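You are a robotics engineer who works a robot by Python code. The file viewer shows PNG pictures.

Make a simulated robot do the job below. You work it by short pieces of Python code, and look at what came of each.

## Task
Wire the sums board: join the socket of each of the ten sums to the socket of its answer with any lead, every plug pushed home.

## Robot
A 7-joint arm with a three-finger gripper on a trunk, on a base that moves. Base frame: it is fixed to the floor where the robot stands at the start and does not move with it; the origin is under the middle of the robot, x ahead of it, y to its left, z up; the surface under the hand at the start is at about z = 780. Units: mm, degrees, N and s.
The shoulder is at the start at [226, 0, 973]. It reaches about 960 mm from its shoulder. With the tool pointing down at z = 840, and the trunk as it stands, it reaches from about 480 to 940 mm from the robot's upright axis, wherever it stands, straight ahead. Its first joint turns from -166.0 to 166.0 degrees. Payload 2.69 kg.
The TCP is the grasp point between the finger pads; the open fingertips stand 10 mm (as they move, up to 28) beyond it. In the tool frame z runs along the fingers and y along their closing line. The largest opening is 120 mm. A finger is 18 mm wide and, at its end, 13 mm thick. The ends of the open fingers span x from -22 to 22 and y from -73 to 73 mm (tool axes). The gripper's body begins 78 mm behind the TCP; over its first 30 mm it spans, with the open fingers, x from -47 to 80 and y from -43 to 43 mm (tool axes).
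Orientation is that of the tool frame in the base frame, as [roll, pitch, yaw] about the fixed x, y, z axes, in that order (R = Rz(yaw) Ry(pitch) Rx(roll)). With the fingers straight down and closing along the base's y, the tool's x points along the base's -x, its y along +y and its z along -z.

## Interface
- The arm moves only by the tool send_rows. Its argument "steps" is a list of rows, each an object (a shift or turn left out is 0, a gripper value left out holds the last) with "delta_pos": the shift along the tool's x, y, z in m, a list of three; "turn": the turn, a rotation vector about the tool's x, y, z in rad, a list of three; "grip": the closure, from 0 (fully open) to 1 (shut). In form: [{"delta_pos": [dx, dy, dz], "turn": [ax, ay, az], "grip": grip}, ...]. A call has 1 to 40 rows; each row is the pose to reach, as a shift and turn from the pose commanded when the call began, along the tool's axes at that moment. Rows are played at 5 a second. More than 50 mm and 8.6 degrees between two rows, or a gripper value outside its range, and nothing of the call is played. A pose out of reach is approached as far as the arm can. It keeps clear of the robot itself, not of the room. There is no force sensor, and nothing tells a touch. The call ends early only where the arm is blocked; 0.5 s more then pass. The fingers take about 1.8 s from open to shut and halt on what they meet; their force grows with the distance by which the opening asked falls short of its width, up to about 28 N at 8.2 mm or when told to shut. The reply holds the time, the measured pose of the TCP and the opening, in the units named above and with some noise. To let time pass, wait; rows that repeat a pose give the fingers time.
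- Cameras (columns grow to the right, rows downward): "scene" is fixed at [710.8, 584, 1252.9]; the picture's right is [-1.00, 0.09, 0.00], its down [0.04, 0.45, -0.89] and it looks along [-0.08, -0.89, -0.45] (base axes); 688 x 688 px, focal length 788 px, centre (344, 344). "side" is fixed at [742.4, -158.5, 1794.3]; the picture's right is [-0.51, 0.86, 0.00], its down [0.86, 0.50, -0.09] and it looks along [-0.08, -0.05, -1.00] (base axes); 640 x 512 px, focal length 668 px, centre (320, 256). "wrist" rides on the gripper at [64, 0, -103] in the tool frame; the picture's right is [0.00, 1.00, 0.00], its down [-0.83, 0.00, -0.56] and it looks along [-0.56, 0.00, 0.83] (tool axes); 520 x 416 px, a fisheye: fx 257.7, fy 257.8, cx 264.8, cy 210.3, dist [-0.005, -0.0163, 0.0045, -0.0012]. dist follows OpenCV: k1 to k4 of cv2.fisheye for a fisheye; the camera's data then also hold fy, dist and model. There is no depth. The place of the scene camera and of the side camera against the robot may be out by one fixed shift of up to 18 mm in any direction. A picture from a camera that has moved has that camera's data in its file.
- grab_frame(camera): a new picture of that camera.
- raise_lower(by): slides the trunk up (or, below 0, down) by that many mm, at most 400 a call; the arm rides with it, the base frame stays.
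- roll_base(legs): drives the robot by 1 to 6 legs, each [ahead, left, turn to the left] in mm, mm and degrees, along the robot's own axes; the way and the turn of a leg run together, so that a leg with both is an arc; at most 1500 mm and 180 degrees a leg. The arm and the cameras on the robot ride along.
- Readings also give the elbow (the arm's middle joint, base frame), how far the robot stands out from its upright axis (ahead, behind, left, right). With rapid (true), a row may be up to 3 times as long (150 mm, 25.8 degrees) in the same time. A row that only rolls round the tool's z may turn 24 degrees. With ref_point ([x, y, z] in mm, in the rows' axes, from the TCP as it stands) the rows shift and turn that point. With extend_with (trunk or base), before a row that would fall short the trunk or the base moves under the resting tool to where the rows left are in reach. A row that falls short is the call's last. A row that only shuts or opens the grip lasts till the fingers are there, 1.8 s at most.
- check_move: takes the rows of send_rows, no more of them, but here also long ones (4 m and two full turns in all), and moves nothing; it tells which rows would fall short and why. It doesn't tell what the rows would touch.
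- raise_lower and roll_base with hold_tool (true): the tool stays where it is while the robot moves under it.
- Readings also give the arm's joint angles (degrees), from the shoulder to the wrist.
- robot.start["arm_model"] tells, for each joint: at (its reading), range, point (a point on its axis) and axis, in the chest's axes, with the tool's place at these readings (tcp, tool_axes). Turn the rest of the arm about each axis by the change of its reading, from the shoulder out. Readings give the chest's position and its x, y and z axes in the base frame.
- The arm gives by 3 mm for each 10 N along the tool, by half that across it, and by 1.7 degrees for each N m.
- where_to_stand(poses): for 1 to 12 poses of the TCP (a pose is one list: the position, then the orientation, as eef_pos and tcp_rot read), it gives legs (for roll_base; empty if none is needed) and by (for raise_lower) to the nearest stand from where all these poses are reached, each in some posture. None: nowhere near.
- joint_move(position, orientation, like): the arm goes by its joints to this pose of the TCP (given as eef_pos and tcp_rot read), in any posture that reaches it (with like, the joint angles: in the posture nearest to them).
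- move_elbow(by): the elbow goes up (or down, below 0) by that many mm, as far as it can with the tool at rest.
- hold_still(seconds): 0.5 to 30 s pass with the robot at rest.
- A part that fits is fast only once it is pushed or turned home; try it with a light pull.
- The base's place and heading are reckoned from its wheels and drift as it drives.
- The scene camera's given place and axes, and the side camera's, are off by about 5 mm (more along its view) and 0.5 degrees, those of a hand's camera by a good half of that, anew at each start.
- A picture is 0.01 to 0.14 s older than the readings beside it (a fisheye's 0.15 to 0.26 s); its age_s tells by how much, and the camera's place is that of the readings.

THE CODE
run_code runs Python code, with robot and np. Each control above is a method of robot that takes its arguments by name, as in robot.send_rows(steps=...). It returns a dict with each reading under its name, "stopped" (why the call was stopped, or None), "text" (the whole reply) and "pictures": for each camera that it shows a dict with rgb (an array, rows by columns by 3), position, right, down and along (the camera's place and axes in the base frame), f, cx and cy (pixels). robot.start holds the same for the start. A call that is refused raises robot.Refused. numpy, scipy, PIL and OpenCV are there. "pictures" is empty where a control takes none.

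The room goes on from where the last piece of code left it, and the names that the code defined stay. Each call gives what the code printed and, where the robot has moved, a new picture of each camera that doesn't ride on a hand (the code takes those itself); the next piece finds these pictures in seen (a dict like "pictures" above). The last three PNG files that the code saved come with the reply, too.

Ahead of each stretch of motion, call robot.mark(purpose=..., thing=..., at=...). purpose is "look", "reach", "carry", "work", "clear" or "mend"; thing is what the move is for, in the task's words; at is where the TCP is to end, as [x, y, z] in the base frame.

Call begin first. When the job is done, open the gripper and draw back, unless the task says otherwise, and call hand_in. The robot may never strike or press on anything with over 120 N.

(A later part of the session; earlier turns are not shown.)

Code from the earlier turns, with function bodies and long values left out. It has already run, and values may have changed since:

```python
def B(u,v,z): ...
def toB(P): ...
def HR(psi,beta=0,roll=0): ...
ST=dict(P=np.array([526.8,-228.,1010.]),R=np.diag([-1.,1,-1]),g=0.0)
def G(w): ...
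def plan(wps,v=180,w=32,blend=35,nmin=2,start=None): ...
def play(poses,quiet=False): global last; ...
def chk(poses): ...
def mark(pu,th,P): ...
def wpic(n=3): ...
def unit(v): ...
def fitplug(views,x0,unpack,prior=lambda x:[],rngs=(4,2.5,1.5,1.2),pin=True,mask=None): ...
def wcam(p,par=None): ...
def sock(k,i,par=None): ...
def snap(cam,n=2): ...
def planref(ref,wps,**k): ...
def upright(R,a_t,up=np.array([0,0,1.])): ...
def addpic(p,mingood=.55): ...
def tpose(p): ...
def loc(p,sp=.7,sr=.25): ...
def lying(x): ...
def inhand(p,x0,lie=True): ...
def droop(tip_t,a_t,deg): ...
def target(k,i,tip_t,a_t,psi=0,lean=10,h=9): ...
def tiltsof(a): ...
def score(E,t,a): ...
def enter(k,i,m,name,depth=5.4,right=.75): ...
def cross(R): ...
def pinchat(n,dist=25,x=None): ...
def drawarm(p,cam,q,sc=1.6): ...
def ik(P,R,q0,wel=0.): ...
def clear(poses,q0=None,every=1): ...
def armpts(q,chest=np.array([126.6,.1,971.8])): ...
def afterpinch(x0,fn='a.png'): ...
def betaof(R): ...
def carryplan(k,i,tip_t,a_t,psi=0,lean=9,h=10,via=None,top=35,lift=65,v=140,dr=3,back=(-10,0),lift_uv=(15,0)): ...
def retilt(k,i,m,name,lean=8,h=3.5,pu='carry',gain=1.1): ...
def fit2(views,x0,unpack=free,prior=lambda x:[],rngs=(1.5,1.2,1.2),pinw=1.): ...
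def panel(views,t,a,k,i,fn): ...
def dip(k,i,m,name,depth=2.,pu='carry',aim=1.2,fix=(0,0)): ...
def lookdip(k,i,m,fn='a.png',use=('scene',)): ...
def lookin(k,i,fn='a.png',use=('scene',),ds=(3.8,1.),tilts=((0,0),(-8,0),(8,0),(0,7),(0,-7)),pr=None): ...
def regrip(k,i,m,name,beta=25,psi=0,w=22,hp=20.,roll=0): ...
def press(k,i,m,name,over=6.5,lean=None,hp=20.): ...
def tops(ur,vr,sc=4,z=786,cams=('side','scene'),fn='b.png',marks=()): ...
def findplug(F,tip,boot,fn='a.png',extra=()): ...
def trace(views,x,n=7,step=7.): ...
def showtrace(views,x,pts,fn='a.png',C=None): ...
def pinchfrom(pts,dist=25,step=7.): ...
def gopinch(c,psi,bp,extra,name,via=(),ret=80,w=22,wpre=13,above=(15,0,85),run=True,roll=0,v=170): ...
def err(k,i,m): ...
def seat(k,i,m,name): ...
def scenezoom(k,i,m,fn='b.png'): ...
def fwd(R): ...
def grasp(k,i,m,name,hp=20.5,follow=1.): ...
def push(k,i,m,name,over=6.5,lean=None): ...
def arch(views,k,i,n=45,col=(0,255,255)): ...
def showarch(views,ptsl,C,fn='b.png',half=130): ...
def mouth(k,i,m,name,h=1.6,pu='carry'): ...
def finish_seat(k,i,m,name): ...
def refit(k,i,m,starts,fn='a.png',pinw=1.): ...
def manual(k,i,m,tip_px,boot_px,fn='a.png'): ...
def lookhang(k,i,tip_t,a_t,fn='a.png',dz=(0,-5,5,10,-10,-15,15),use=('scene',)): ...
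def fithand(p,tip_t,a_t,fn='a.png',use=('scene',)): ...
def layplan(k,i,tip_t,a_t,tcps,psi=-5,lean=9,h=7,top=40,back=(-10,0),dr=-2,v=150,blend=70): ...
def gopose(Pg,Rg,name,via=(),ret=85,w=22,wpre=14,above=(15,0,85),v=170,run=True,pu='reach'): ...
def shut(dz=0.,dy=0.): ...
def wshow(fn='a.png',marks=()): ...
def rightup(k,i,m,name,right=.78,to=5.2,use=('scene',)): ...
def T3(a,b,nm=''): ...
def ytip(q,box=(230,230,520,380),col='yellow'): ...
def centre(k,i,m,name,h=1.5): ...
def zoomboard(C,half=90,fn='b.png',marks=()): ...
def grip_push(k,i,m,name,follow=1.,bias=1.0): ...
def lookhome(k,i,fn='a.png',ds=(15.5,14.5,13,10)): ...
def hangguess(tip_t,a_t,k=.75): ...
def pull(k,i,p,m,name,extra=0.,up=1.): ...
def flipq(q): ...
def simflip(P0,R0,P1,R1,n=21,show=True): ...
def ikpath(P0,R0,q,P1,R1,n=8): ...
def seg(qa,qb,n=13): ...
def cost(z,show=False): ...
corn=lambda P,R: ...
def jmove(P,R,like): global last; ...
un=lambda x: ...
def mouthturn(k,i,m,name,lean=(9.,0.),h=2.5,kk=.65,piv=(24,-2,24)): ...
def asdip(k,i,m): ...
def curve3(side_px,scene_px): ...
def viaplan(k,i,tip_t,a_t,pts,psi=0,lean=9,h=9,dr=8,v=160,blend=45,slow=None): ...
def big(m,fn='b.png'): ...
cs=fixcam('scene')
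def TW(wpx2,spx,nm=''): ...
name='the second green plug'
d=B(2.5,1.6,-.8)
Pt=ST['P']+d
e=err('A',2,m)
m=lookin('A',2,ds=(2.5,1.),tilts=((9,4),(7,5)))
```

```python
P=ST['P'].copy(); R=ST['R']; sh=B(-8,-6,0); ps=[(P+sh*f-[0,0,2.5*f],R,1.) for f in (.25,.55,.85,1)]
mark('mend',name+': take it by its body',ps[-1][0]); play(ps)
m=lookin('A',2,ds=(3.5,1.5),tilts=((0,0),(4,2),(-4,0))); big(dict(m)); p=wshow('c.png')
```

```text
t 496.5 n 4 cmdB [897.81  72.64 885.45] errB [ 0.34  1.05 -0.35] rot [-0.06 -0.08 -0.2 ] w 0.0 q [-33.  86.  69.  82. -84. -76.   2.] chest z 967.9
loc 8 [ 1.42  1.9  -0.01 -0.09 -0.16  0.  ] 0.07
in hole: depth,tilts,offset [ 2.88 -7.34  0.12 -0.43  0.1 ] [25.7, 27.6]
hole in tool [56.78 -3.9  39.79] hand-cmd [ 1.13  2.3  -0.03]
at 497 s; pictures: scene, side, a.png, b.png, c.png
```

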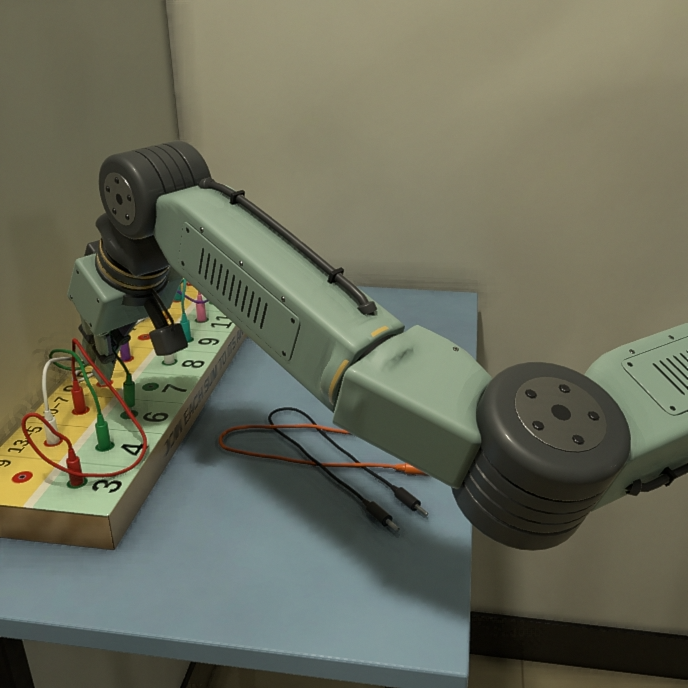

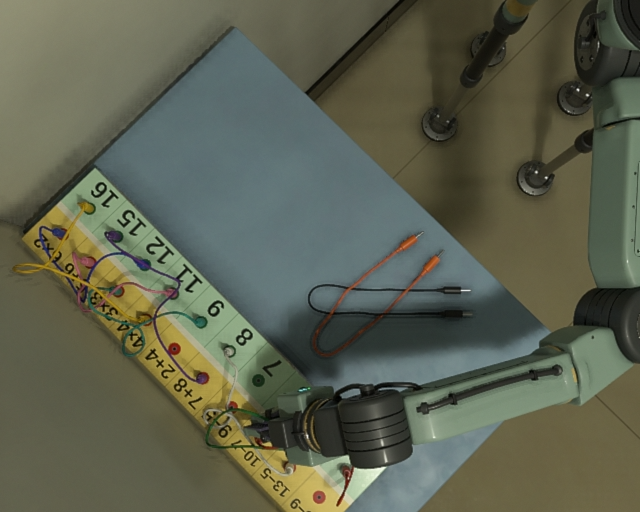

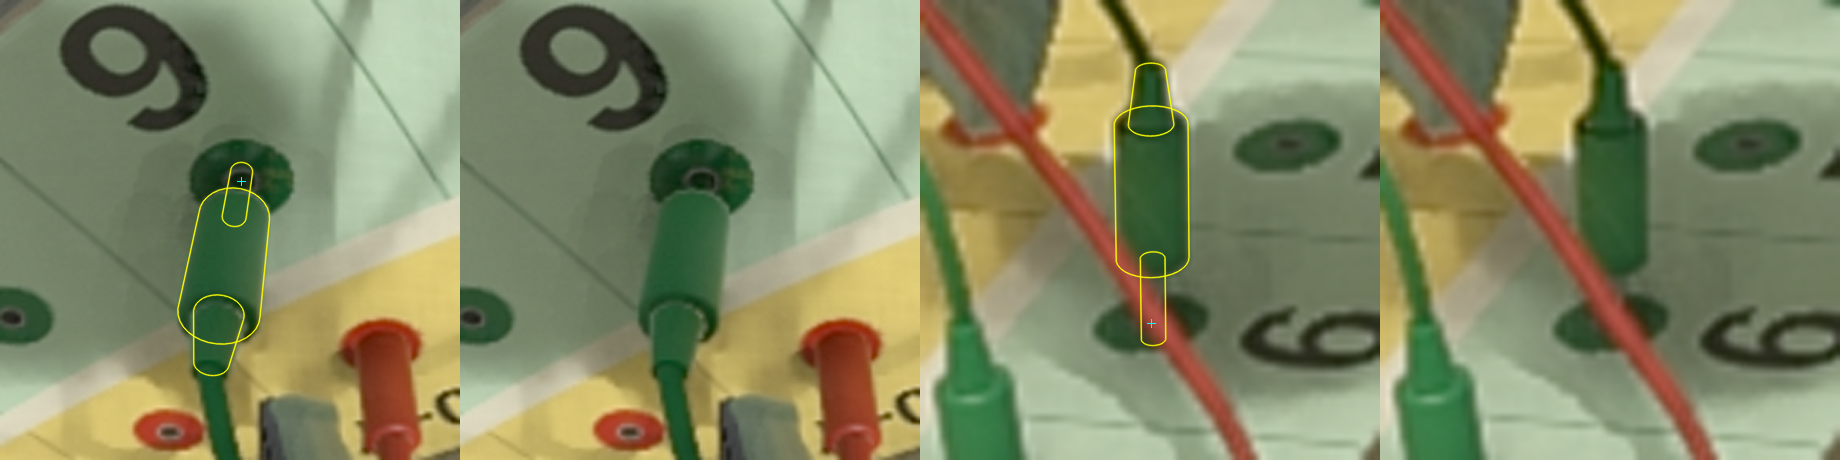

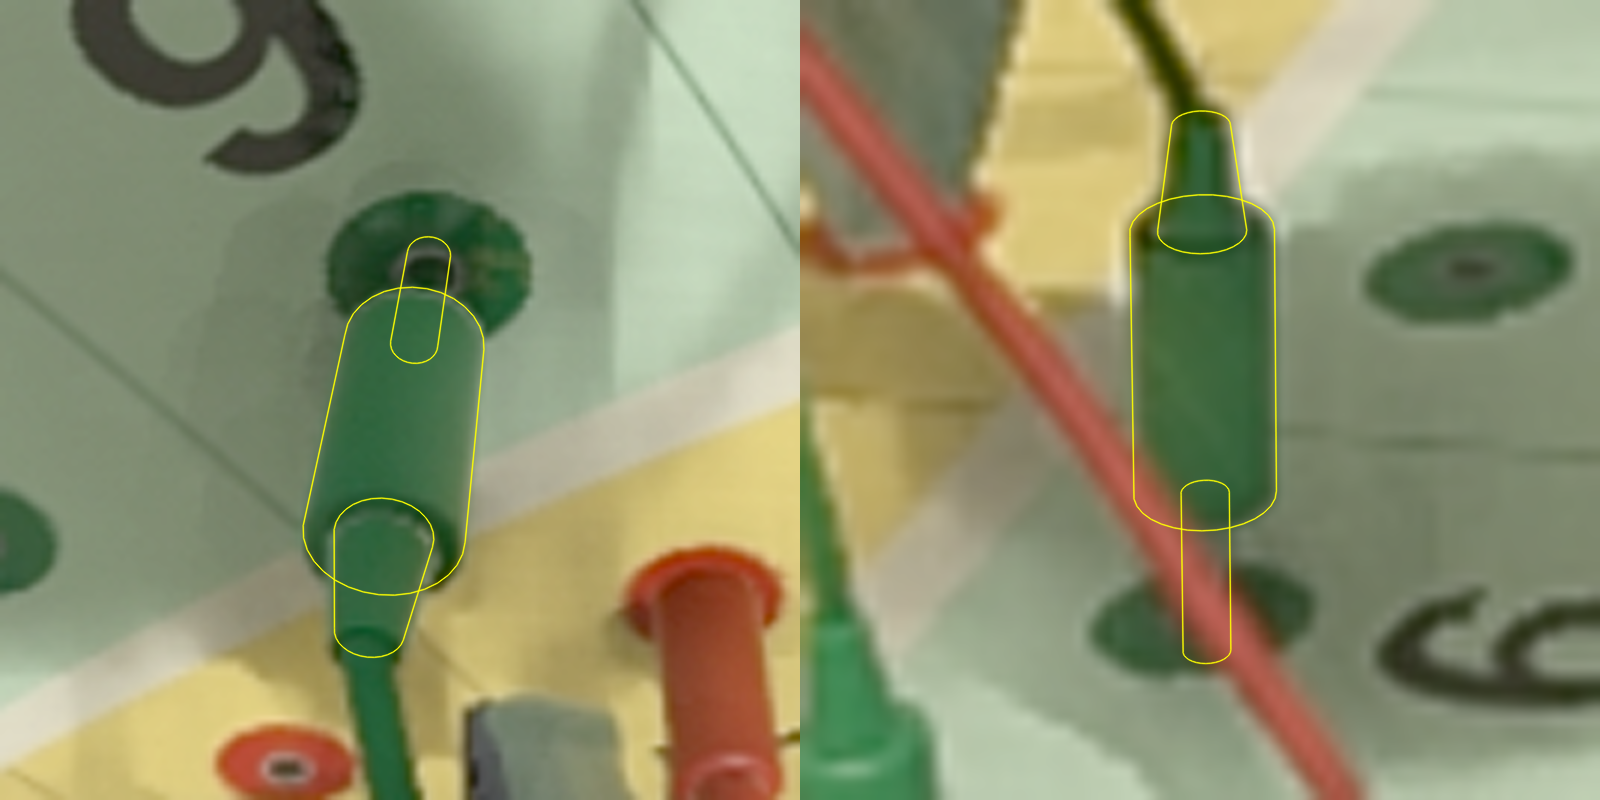

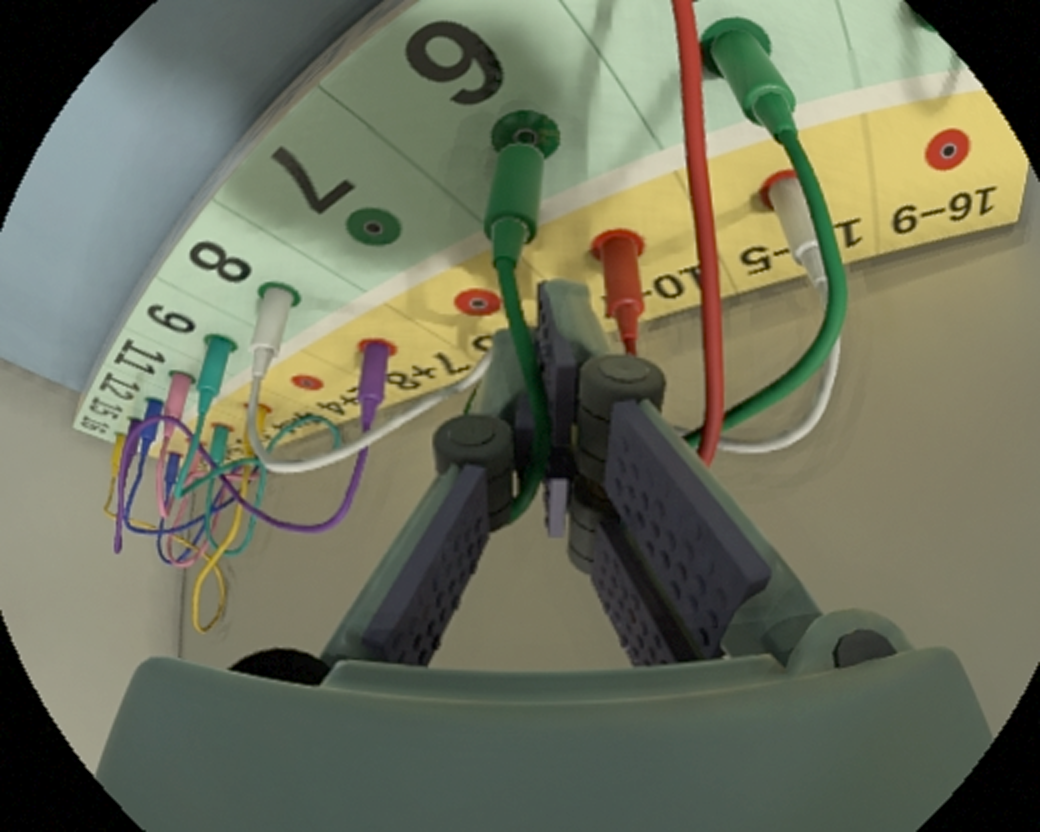

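```python
P=ST['P'].copy(); R=ST['R']; fw=fwd(R); Pm,Rm=tpose(m['p'])
Pe=P+Rm@((sock('A',2)-Pm)@Rm-np.array([23.9,0,45.9]))-fw*2.5; print(toB(Pe-P))
d=Pe-P; dz=np.array([0,0,d[2]]); dl=d-dz
ps=[(P+dz*.15,R,G(12)),(P+dz*.45+dl*.02,R,G(21)),(P+dz*.75+dl*.1,R,G(28)),(P+dz*.92+dl*.28,R,G(28)),(P+dz+dl*.52,R,G(28)),(P+dz+dl*.76,R,G(28)),(P+dz+dl*.93,R,G(24)),(Pe,R,G(20))]
mark('mend',name+': take it by its body',Pe); play(ps)
m=lookin('A',2,use=('scene',),ds=(3.4,),tilts=((0,0),(-8,0),(8,0),(0,7),(0,-7),(-14,6)),pr=3.3); p=wshow('c.png')
```

```text
[-29.62  15.31 -13.45]
t 498.5 n 8 cmdB [868.19  87.95 872.  ] errB [ 2.38  1.33 -0.8 ] rot [ 0.03 -0.26 -0.09] w 20.2 q [-39.  84.  69.  90. -83. -76.  -0.] chest z 968.5
loc 6 [ 1.25  0.94  0.12 -0.07 -0.13  0.  ] 0.06
in hole: depth,tilts,offset [ 1.4  -8.28  4.86  0.01 -0.27] [25.2, 19.5]
hole in tool [22.19 -0.25 46.34] hand-cmd [ 1.87  1.99 -0.64]
at 499 s; pictures: scene, side, a.png, c.png
```

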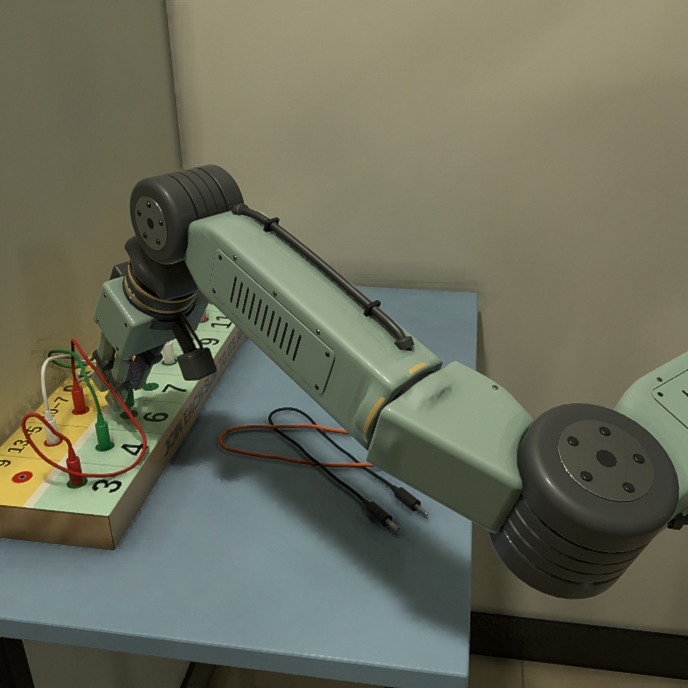

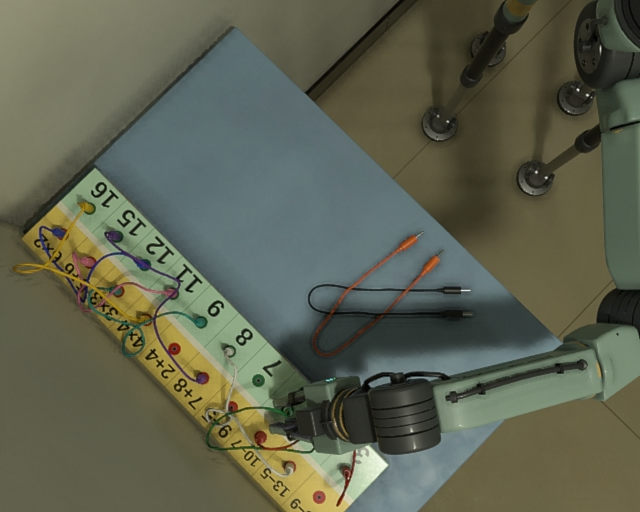

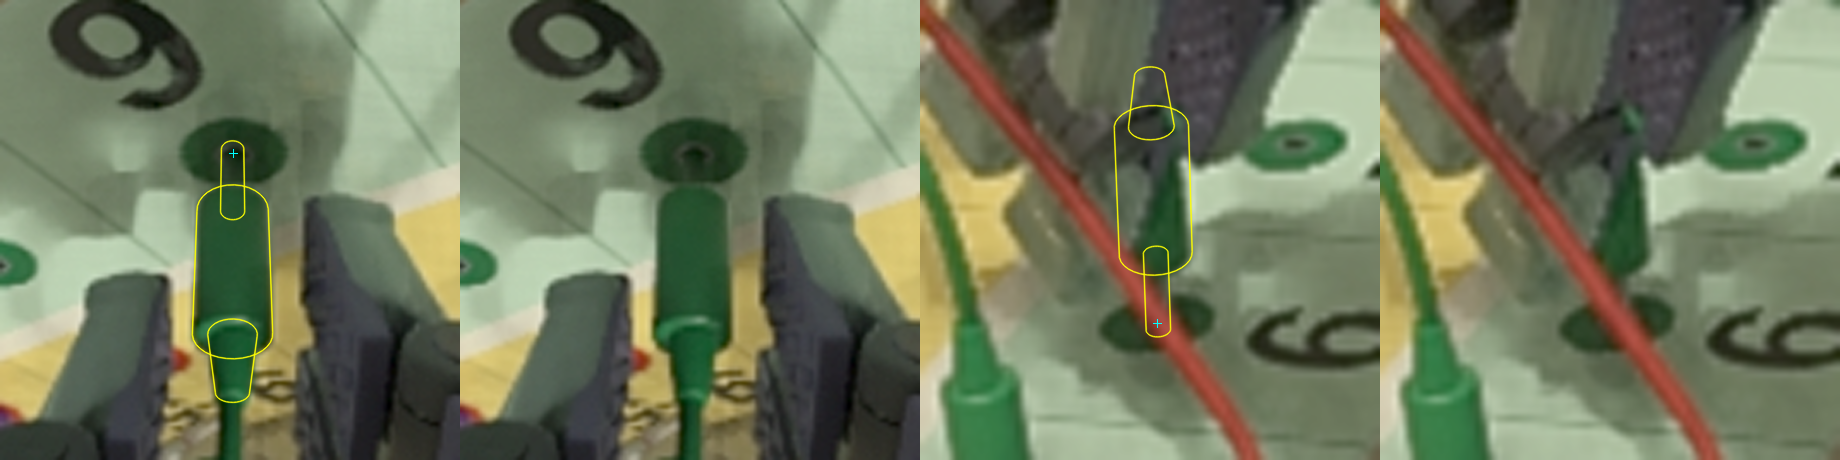

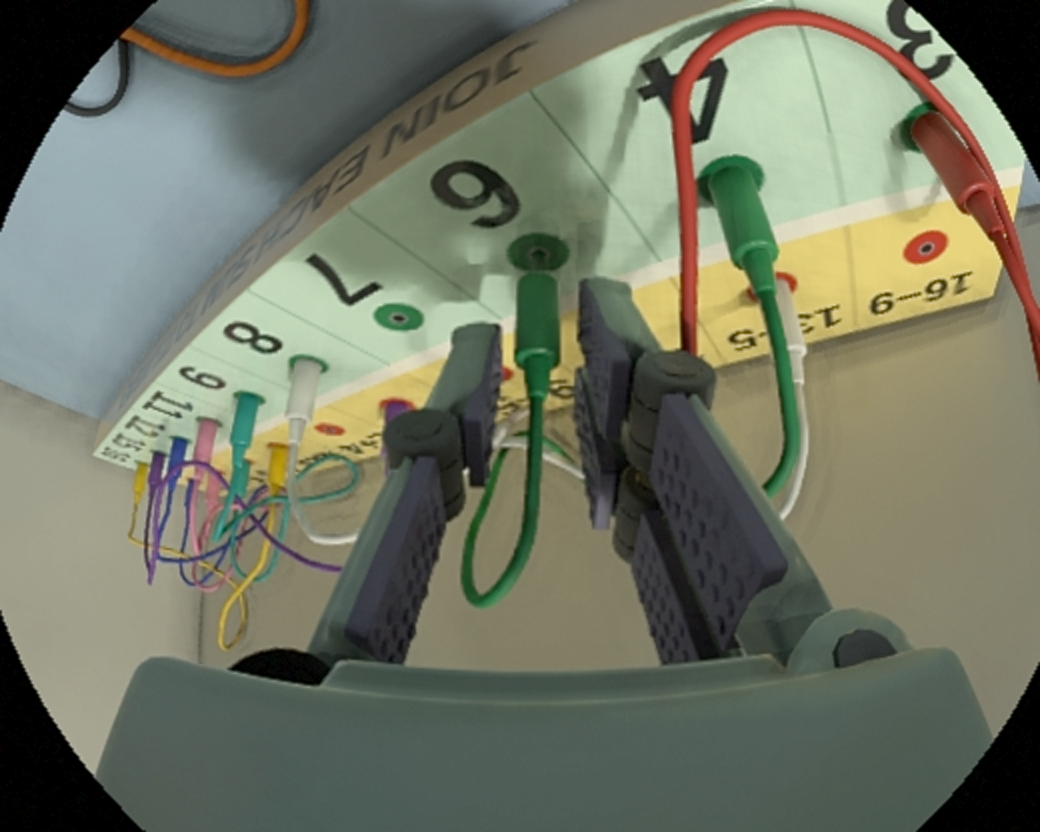

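```python
Pm,Rm=tpose(m['p']); R=ST['R']; fw=fwd(R); l=np.degrees(np.arcsin(m['a']@fw)); print('lean',l,'side',np.degrees(np.arcsin(m['a']@R[:,1])))
R2=HR(-34,37-l); tipw=np.array([18.5+15.4*np.sin(np.radians(37)),-.3,35+15.4*np.cos(np.radians(37))])
c=m['t']+m['a']*33; ct=tipw+33*np.array([-np.sin(np.radians(37)),0,-np.cos(np.radians(37))])
Pe=c-R2@ct+(ST['P']-Pm)*.8; print(toB(Pe-ST['P']))
ps=[(P_,R_,G(19-4*j/3)) for j,(P_,R_,g) in enumerate(plan([(Pe,R2,None)],v=30,w=25,nmin=4))]+[(Pe,R2,G(4)),(Pe,R2,G(4))]
print(chk(ps)); mark('mend',name+': take it by its body',Pe); play(ps)
m=lookin('A',2,use=('scene',),ds=(2.5,),tilts=((-8,5),(-4,3)),pr=None); Pm,Rm=tpose(m['p']); print('in tool',(m['t']-Pm)@Rm,m['a']@Rm,'body top',(m['t']+40.9*m['a']-Pm)@Rm)
```

```text
lean -9.549546711960751 side -0.6184217804787593
[-5.7   4.    0.39]
every row is in reach
t 500.8 n 8 cmdB [862.48  91.96 872.39] errB [-0.13  0.36 -0.29] rot [0.08 0.   0.17] w 12.0 q [-45.  78.  68.  98. -80. -66.  -0.] chest z 964.2
loc 7 [ 0.18  1.44 -0.43  0.02 -0.08  0.03] 0.05
in hole: depth,tilts,offset [ 1.64 -6.67  2.02  0.02 -0.14] [24.0, 13.0]
hole in tool [26.47  1.07 47.2 ] hand-cmd [-0.01  1.53 -0.14]
in tool [27.45  1.03 48.52] [-0.64 -0.03 -0.77] body top [ 1.23 -0.4  17.16]
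at 501 s; pictures: scene, side, a.png
```

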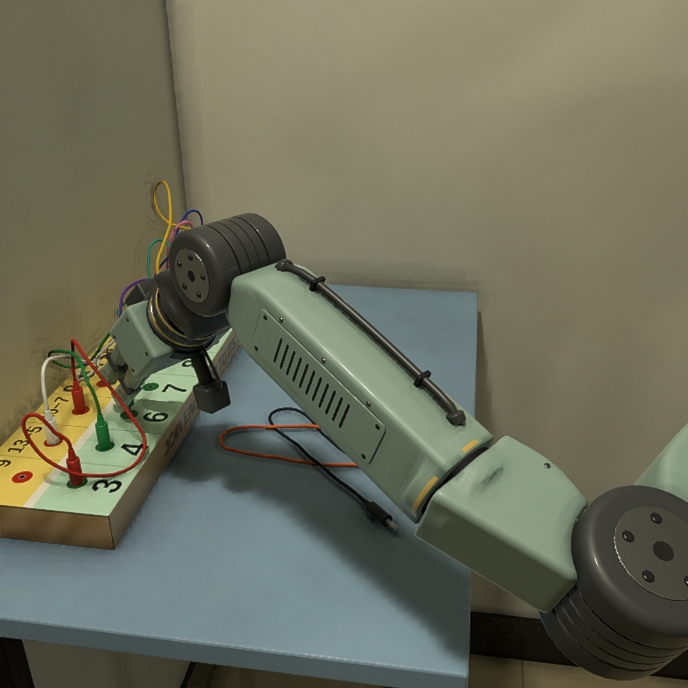

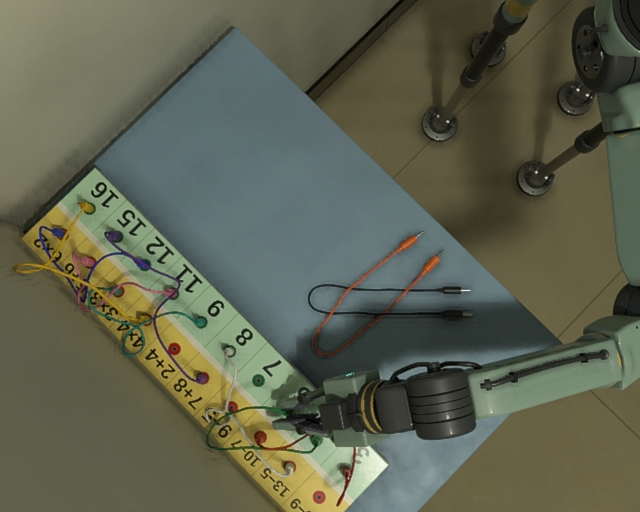

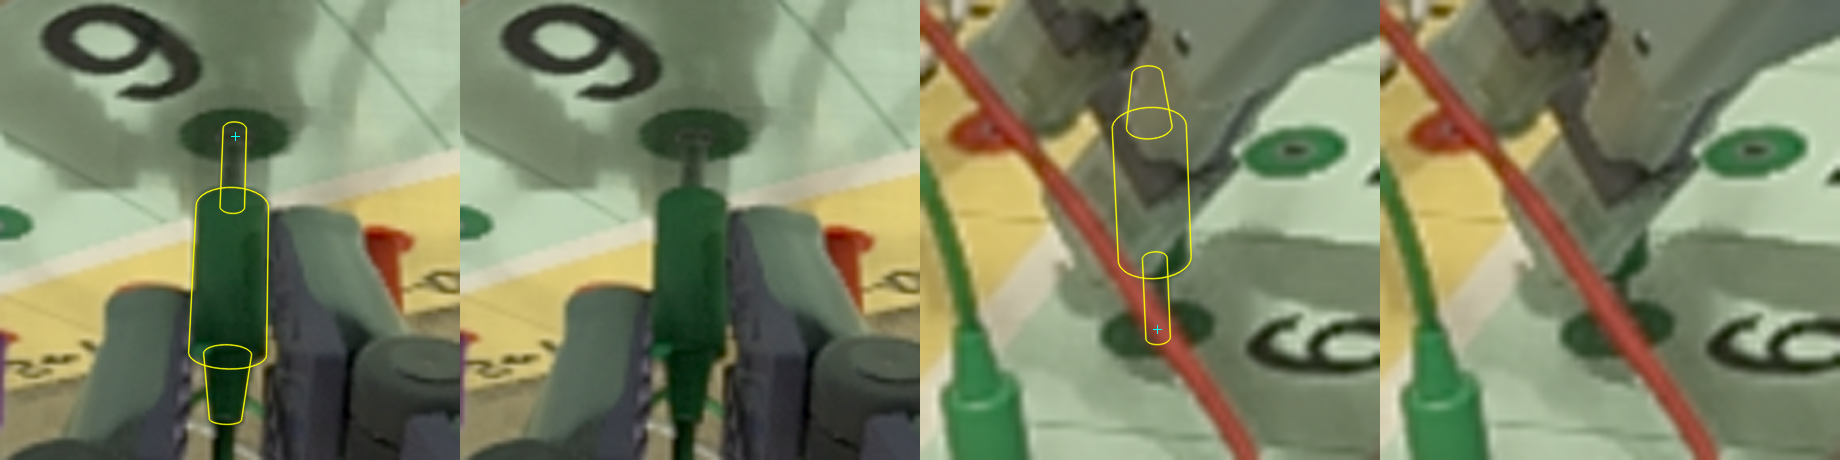

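```python
Pm,Rm=tpose(m['p']); tip_t=(m['t']-Pm)@Rm; a_t=m['a']@Rm; a_t[1]=-.01; a_t=unit(a_t); tip_t[1]=.3
off=ST['P']-Pm; Rt=upright(HR(-34,40),a_t); t0=ST['P']+ST['R']@tip_t; T=sock('S',3)+[0,0,3.5]+off*.8
ps=planref(tip_t,[(t0+m['a']*9,ST['R'],G(4)),(t0+B(14,-22,9),Rt,G(4)),(T+B(-12,10,2.5),Rt,G(4)),(T,Rt,G(4))],v=50,blend=8)
t_=chk(ps); print(len(ps),betaof(Rt),t_); clear(ps)
if t_.startswith('every'):
    mark('carry','the second green plug to the socket of 9-5',ps[-1][0]); play(ps)
    p=wpic(3); addpic(p); loc(p,1.2,.25); cw=wcam(p); Pm,Rm=tpose(p); H=toB(sock('S',3))
    un=lambda x:(Pm+Rm@(tip_t+[0,x[0],0]+a_t*x[2]),Rm@unit(a_t+[0,x[1],0]))
    x,E,er=fitplug([(cw,p)],[0,0,0],un,prior=lambda x:[x[2]/.5]); t,a=un(x); print(x,score(E,t,a),'tip',toB(t)-H,tiltsof(a),'hand-cmd',toB(Pm-ST['P']))
    views=[(cw,p),(cs,snap('scene',4))]; m=dict(p=p,t=t,a=a,views=views,tip_t=(t-Pm)@Rm,a_t=a@Rm); big(m); p=wshow('c.png')
```

```text
13 39.902861500159844 every row is in reach
clearance {'side': (393, 'hand'), 'back': (17, 'hand'), 'table': (58, 'hand')} q end [-30.  84.  70.  82. -81. -69.  -1.] ik err 0.0
t 503.7 n 13 cmdB [922.09  31.34 879.02] errB [-0.14 -0.56 -0.22] rot [-0.13 -0.4  -0.19] w 12.0 q [-30.  83.  69.  83. -80. -70.  -1.] chest z 968.7
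loc 8 [-0.78  1.81  0.25 -0.17 -0.17 -0.02] 0.08
[ 0.58 -0.02 -0.27] [24.5] tip [-0.58  0.06  3.82] (np.float64(-1.0056658938876857), np.float64(-0.586330975266439)) hand-cmd [-1.33  1.05  0.39]
at 504 s; pictures: scene, side, b.png, c.png
```

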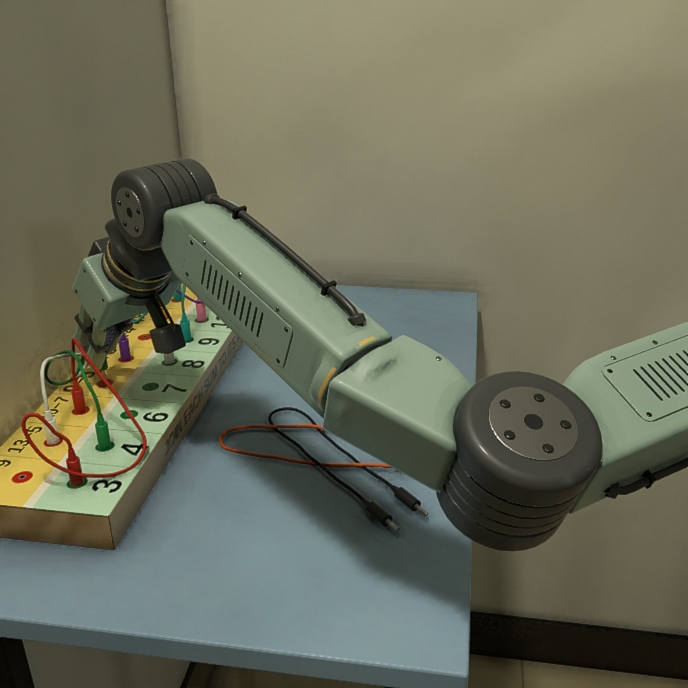

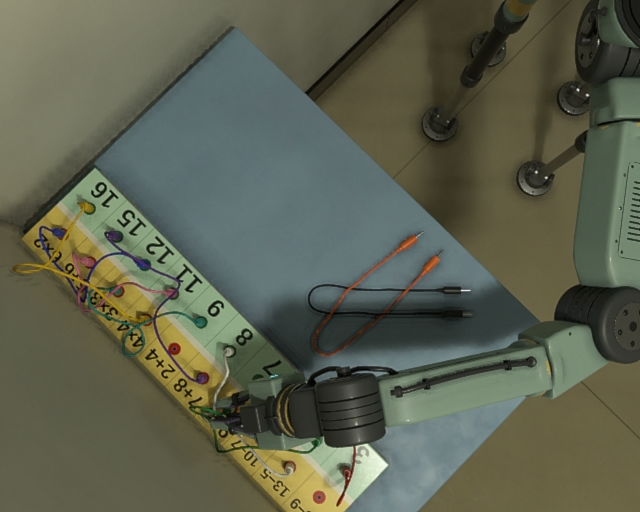

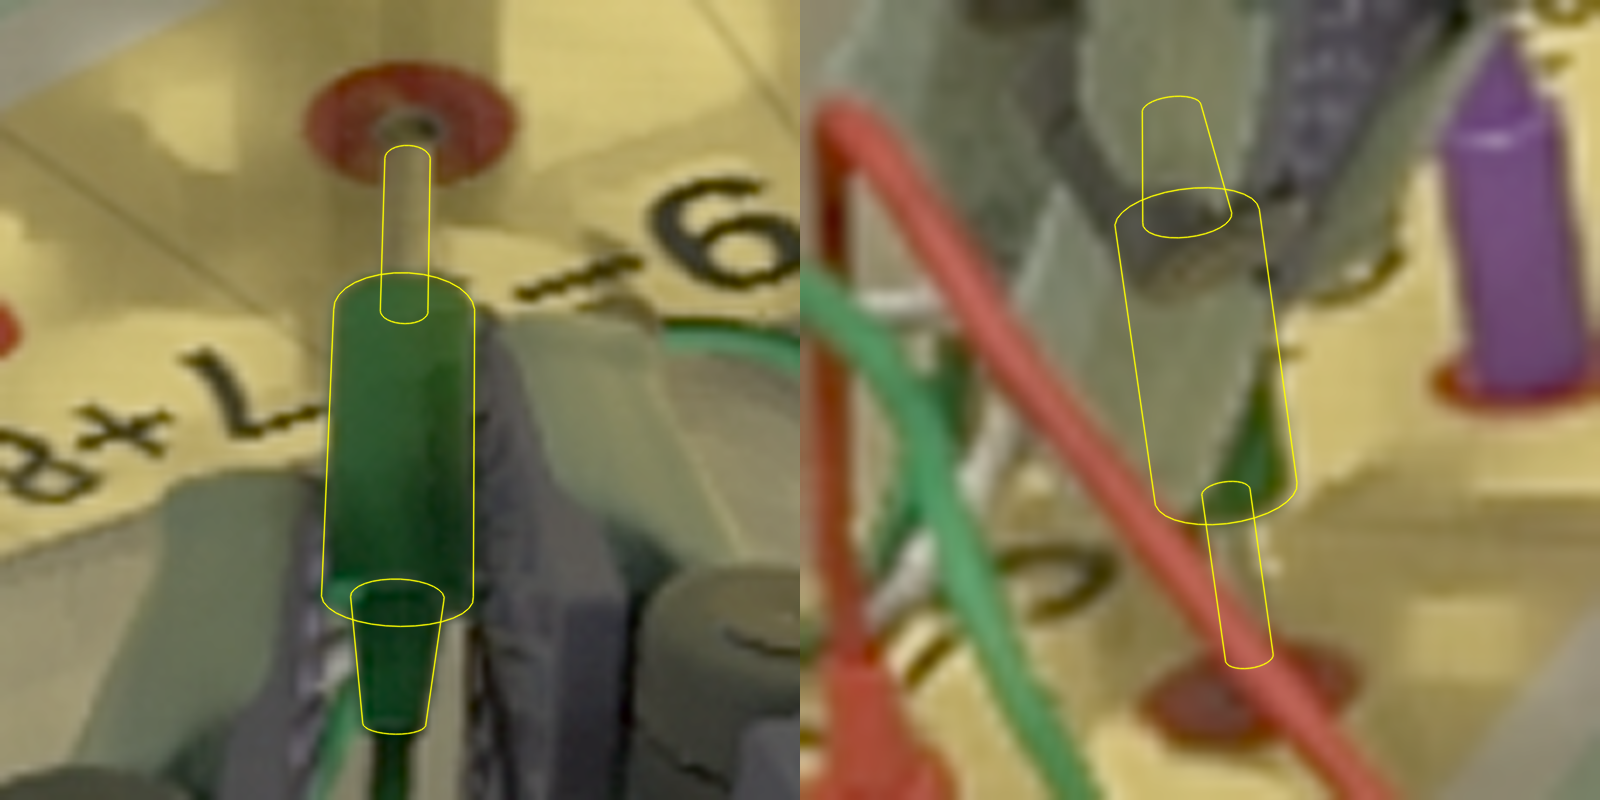

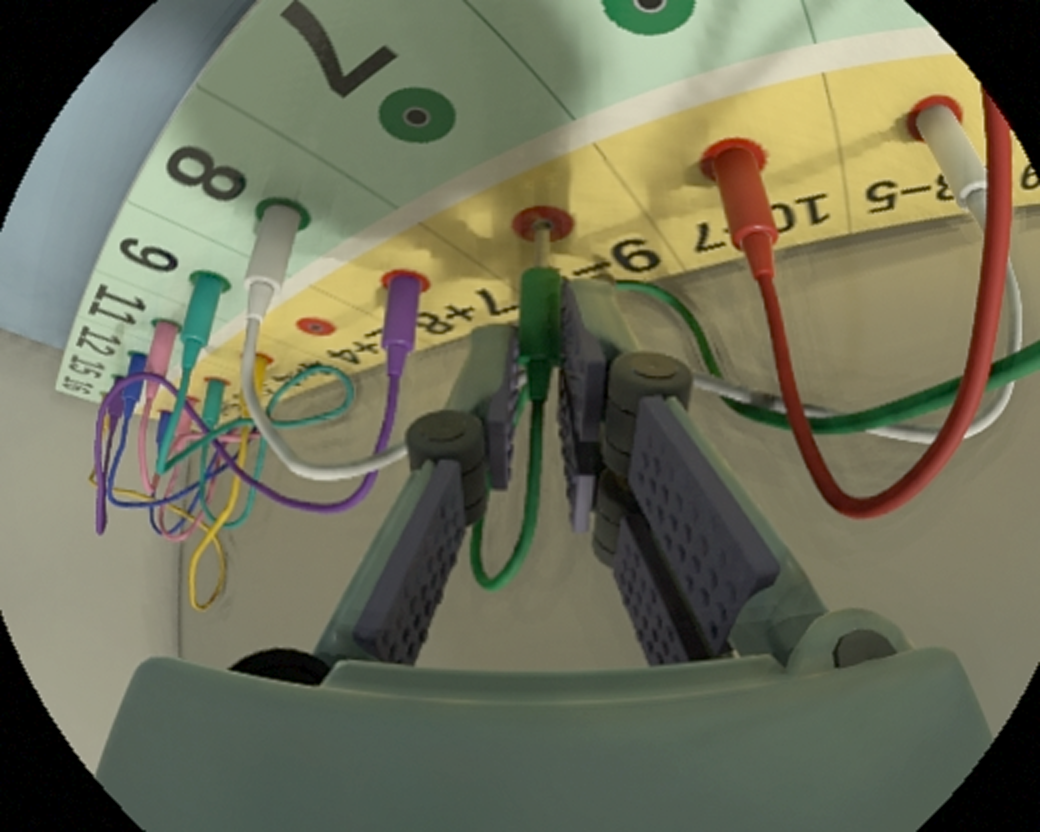

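```python
P=ST['P'].copy(); R=ST['R']; lat=B(.5,-.05,0); ps=[(P+lat*f-[0,0,z],R,G(4)) for f,z in ((.7,1.2),(1,3.2),(1,5.4),(1,7.0))]
name='the green plug in the socket of 9-5'; mark('carry',name,ps[-1][0]); play(ps)
m=lookin('S',3,use=(),ds=(3.2,),tilts=((0,0),),pr=3.2); Pm,Rm=tpose(m['p']); print('rigid tip',toB(Pm+Rm@tip_t-sock('S',3)),'in tool',(m['t']-Pm)@Rm,m['a']@Rm); scenezoom('S',3,m)
```

```text
t 505.2 n 4 cmdB [922.59  31.29 872.02] errB [-0.58  0.44 -0.12] rot [-0.03 -0.11 -0.15] w 12.0 q [-30.  84.  70.  82. -80. -69.  -1.] chest z 966.8
loc 8 [-0.48  1.85  0.29 -0.42 -0.38 -0.03] 0.11
in hole: depth,tilts,offset [ 3.19 -0.08 -0.15 -0.04 -0.08] [25.1]
hole in tool [25.54  0.56 46.31] hand-cmd [-1.19  1.41  0.34]
rigid tip [-0.17 -0.23 -2.92] in tool [27.6   0.5  48.74] [-0.65 -0.01 -0.76]
at 505 s; pictures: scene, side, a.png, b.png
```

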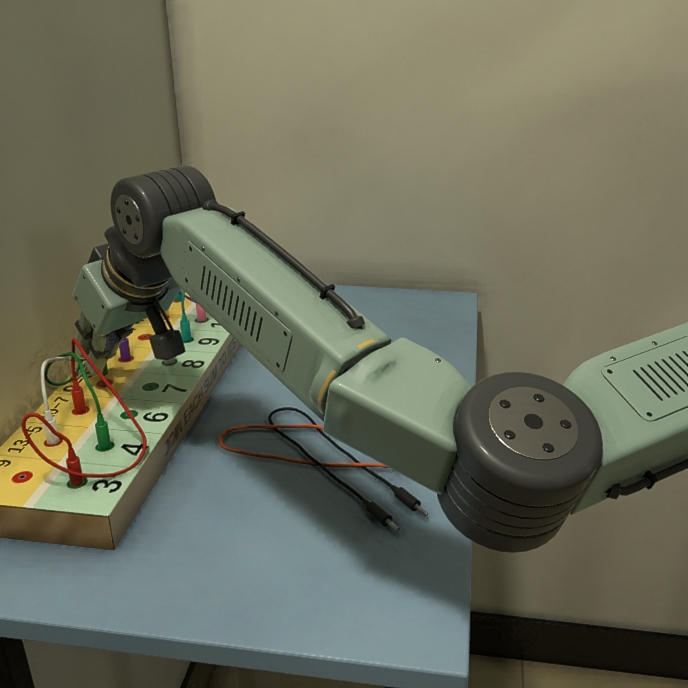

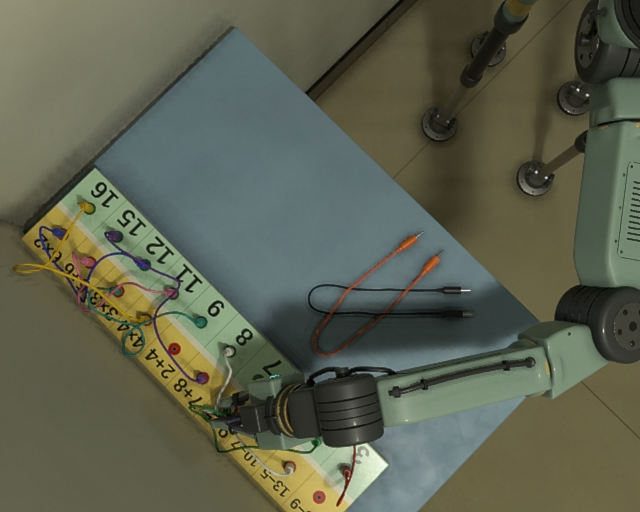

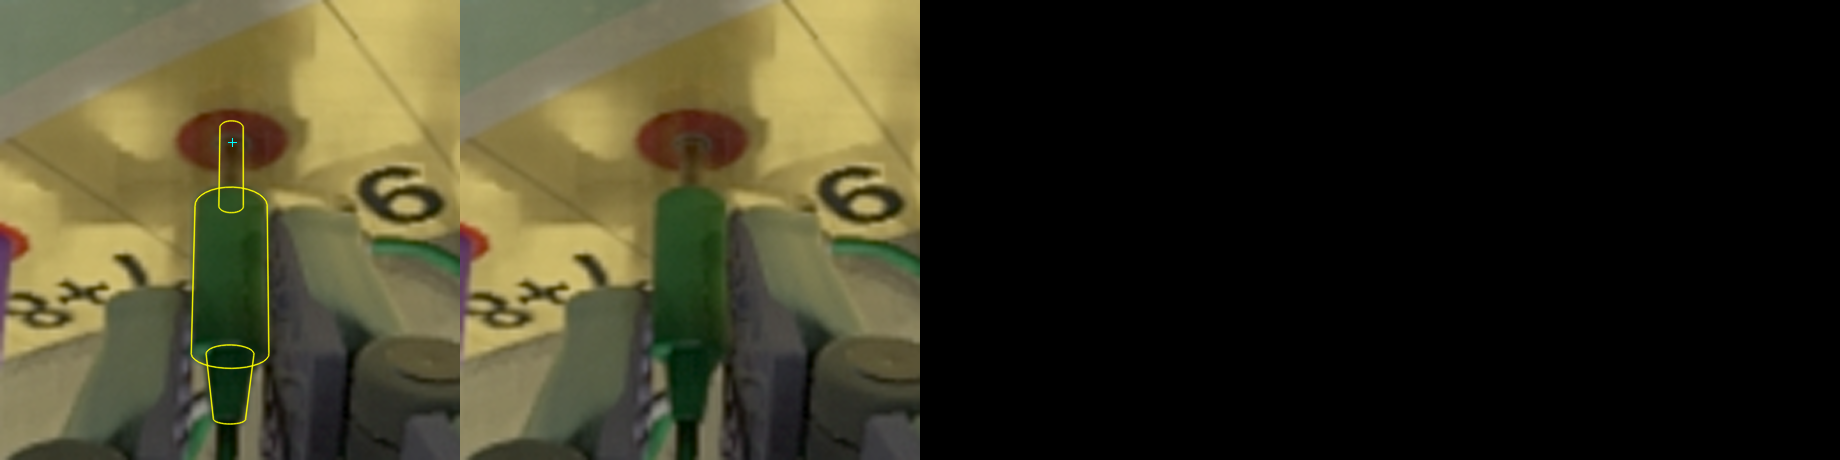

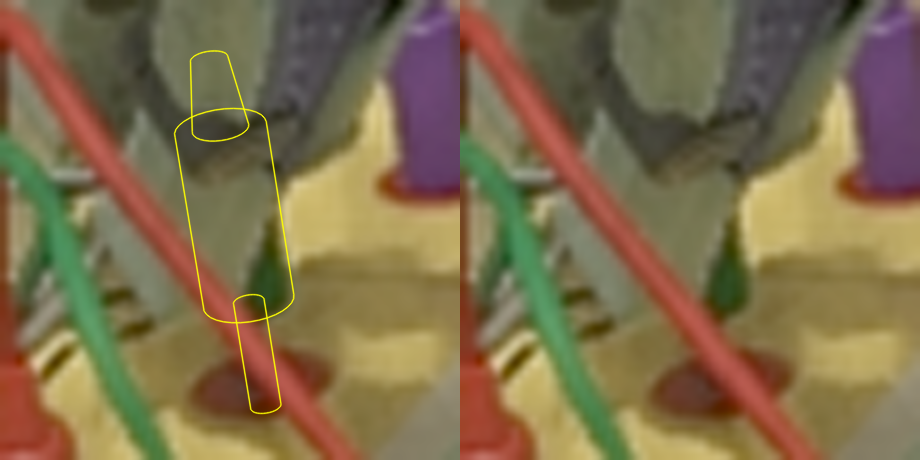

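```python
p,x=push('S',3,m,name,lean=.5)
```

```text
lean 0.5 gap 12.0
t 506.6 n 7 cmdB [924.21  30.89 853.4 ] errB [-1.95  0.69  6.4 ] rot [-0.22  0.14 -0.21] w 12.0 q [-30.  82.  70.  83. -80. -68.  -1.] chest z 968.7
loc 7 [-0.81  2.49  3.13 -0.2  -0.02  0.01] 0.05
hand vs cmd [-2.65  2.69  7.6 ] hole in tool [17.9  -0.15 37.9 ]
GAP 0.98 [0.2  0.29] 13.2
at 507 s; pictures: scene, side, a.png
```

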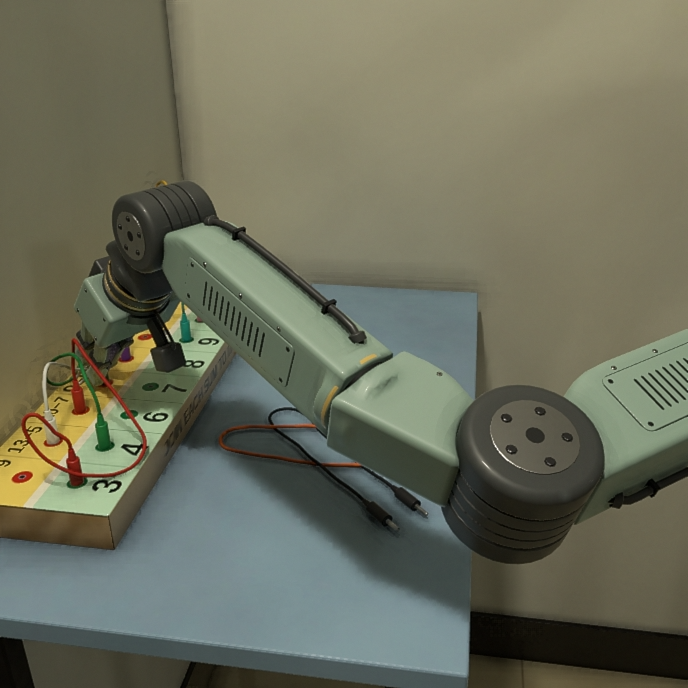

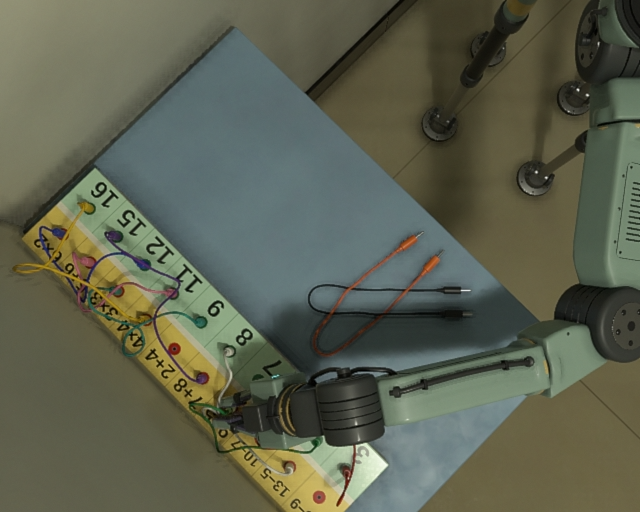

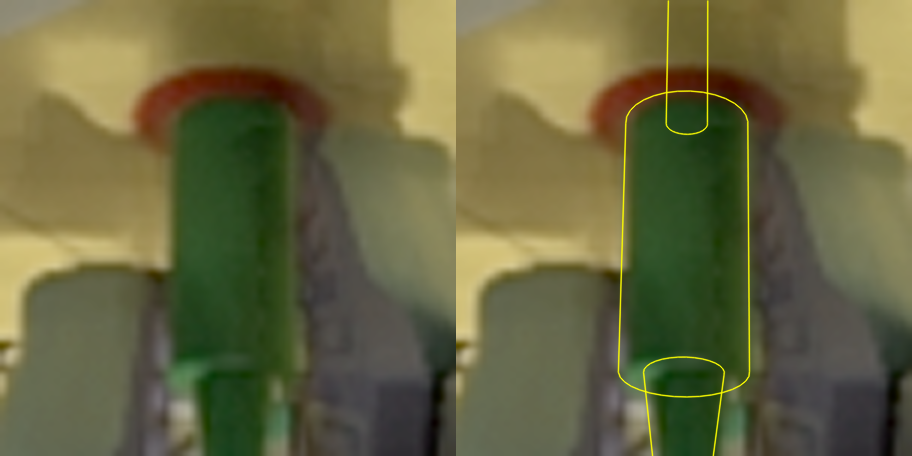

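```python
p,x=pull('S',3,p,m,name,extra=2.0,up=1.3)
F=tops((510,810),(-40,200),sc=3,fn='c.png')
```

```text
t 508.0 n 5 cmdB [922.42  32.39 861.25] errB [ 0.06 -0.86 -1.45] rot [-0.11  0.31 -0.21] w 12.0 q [-30.  82.  70.  83. -80. -68.  -1.] chest z 968.0
loc 8 [ 0.01  1.81 -0.14 -0.07  0.03 -0.08] 0.1
hand vs cmd [-0.52  1.04 -0.55] hole in tool [17.83 -0.22 37.51]
GAP 0.78 [0.61 0.23] 13.3
at 508 s; pictures: scene, side, a.png, c.png
```

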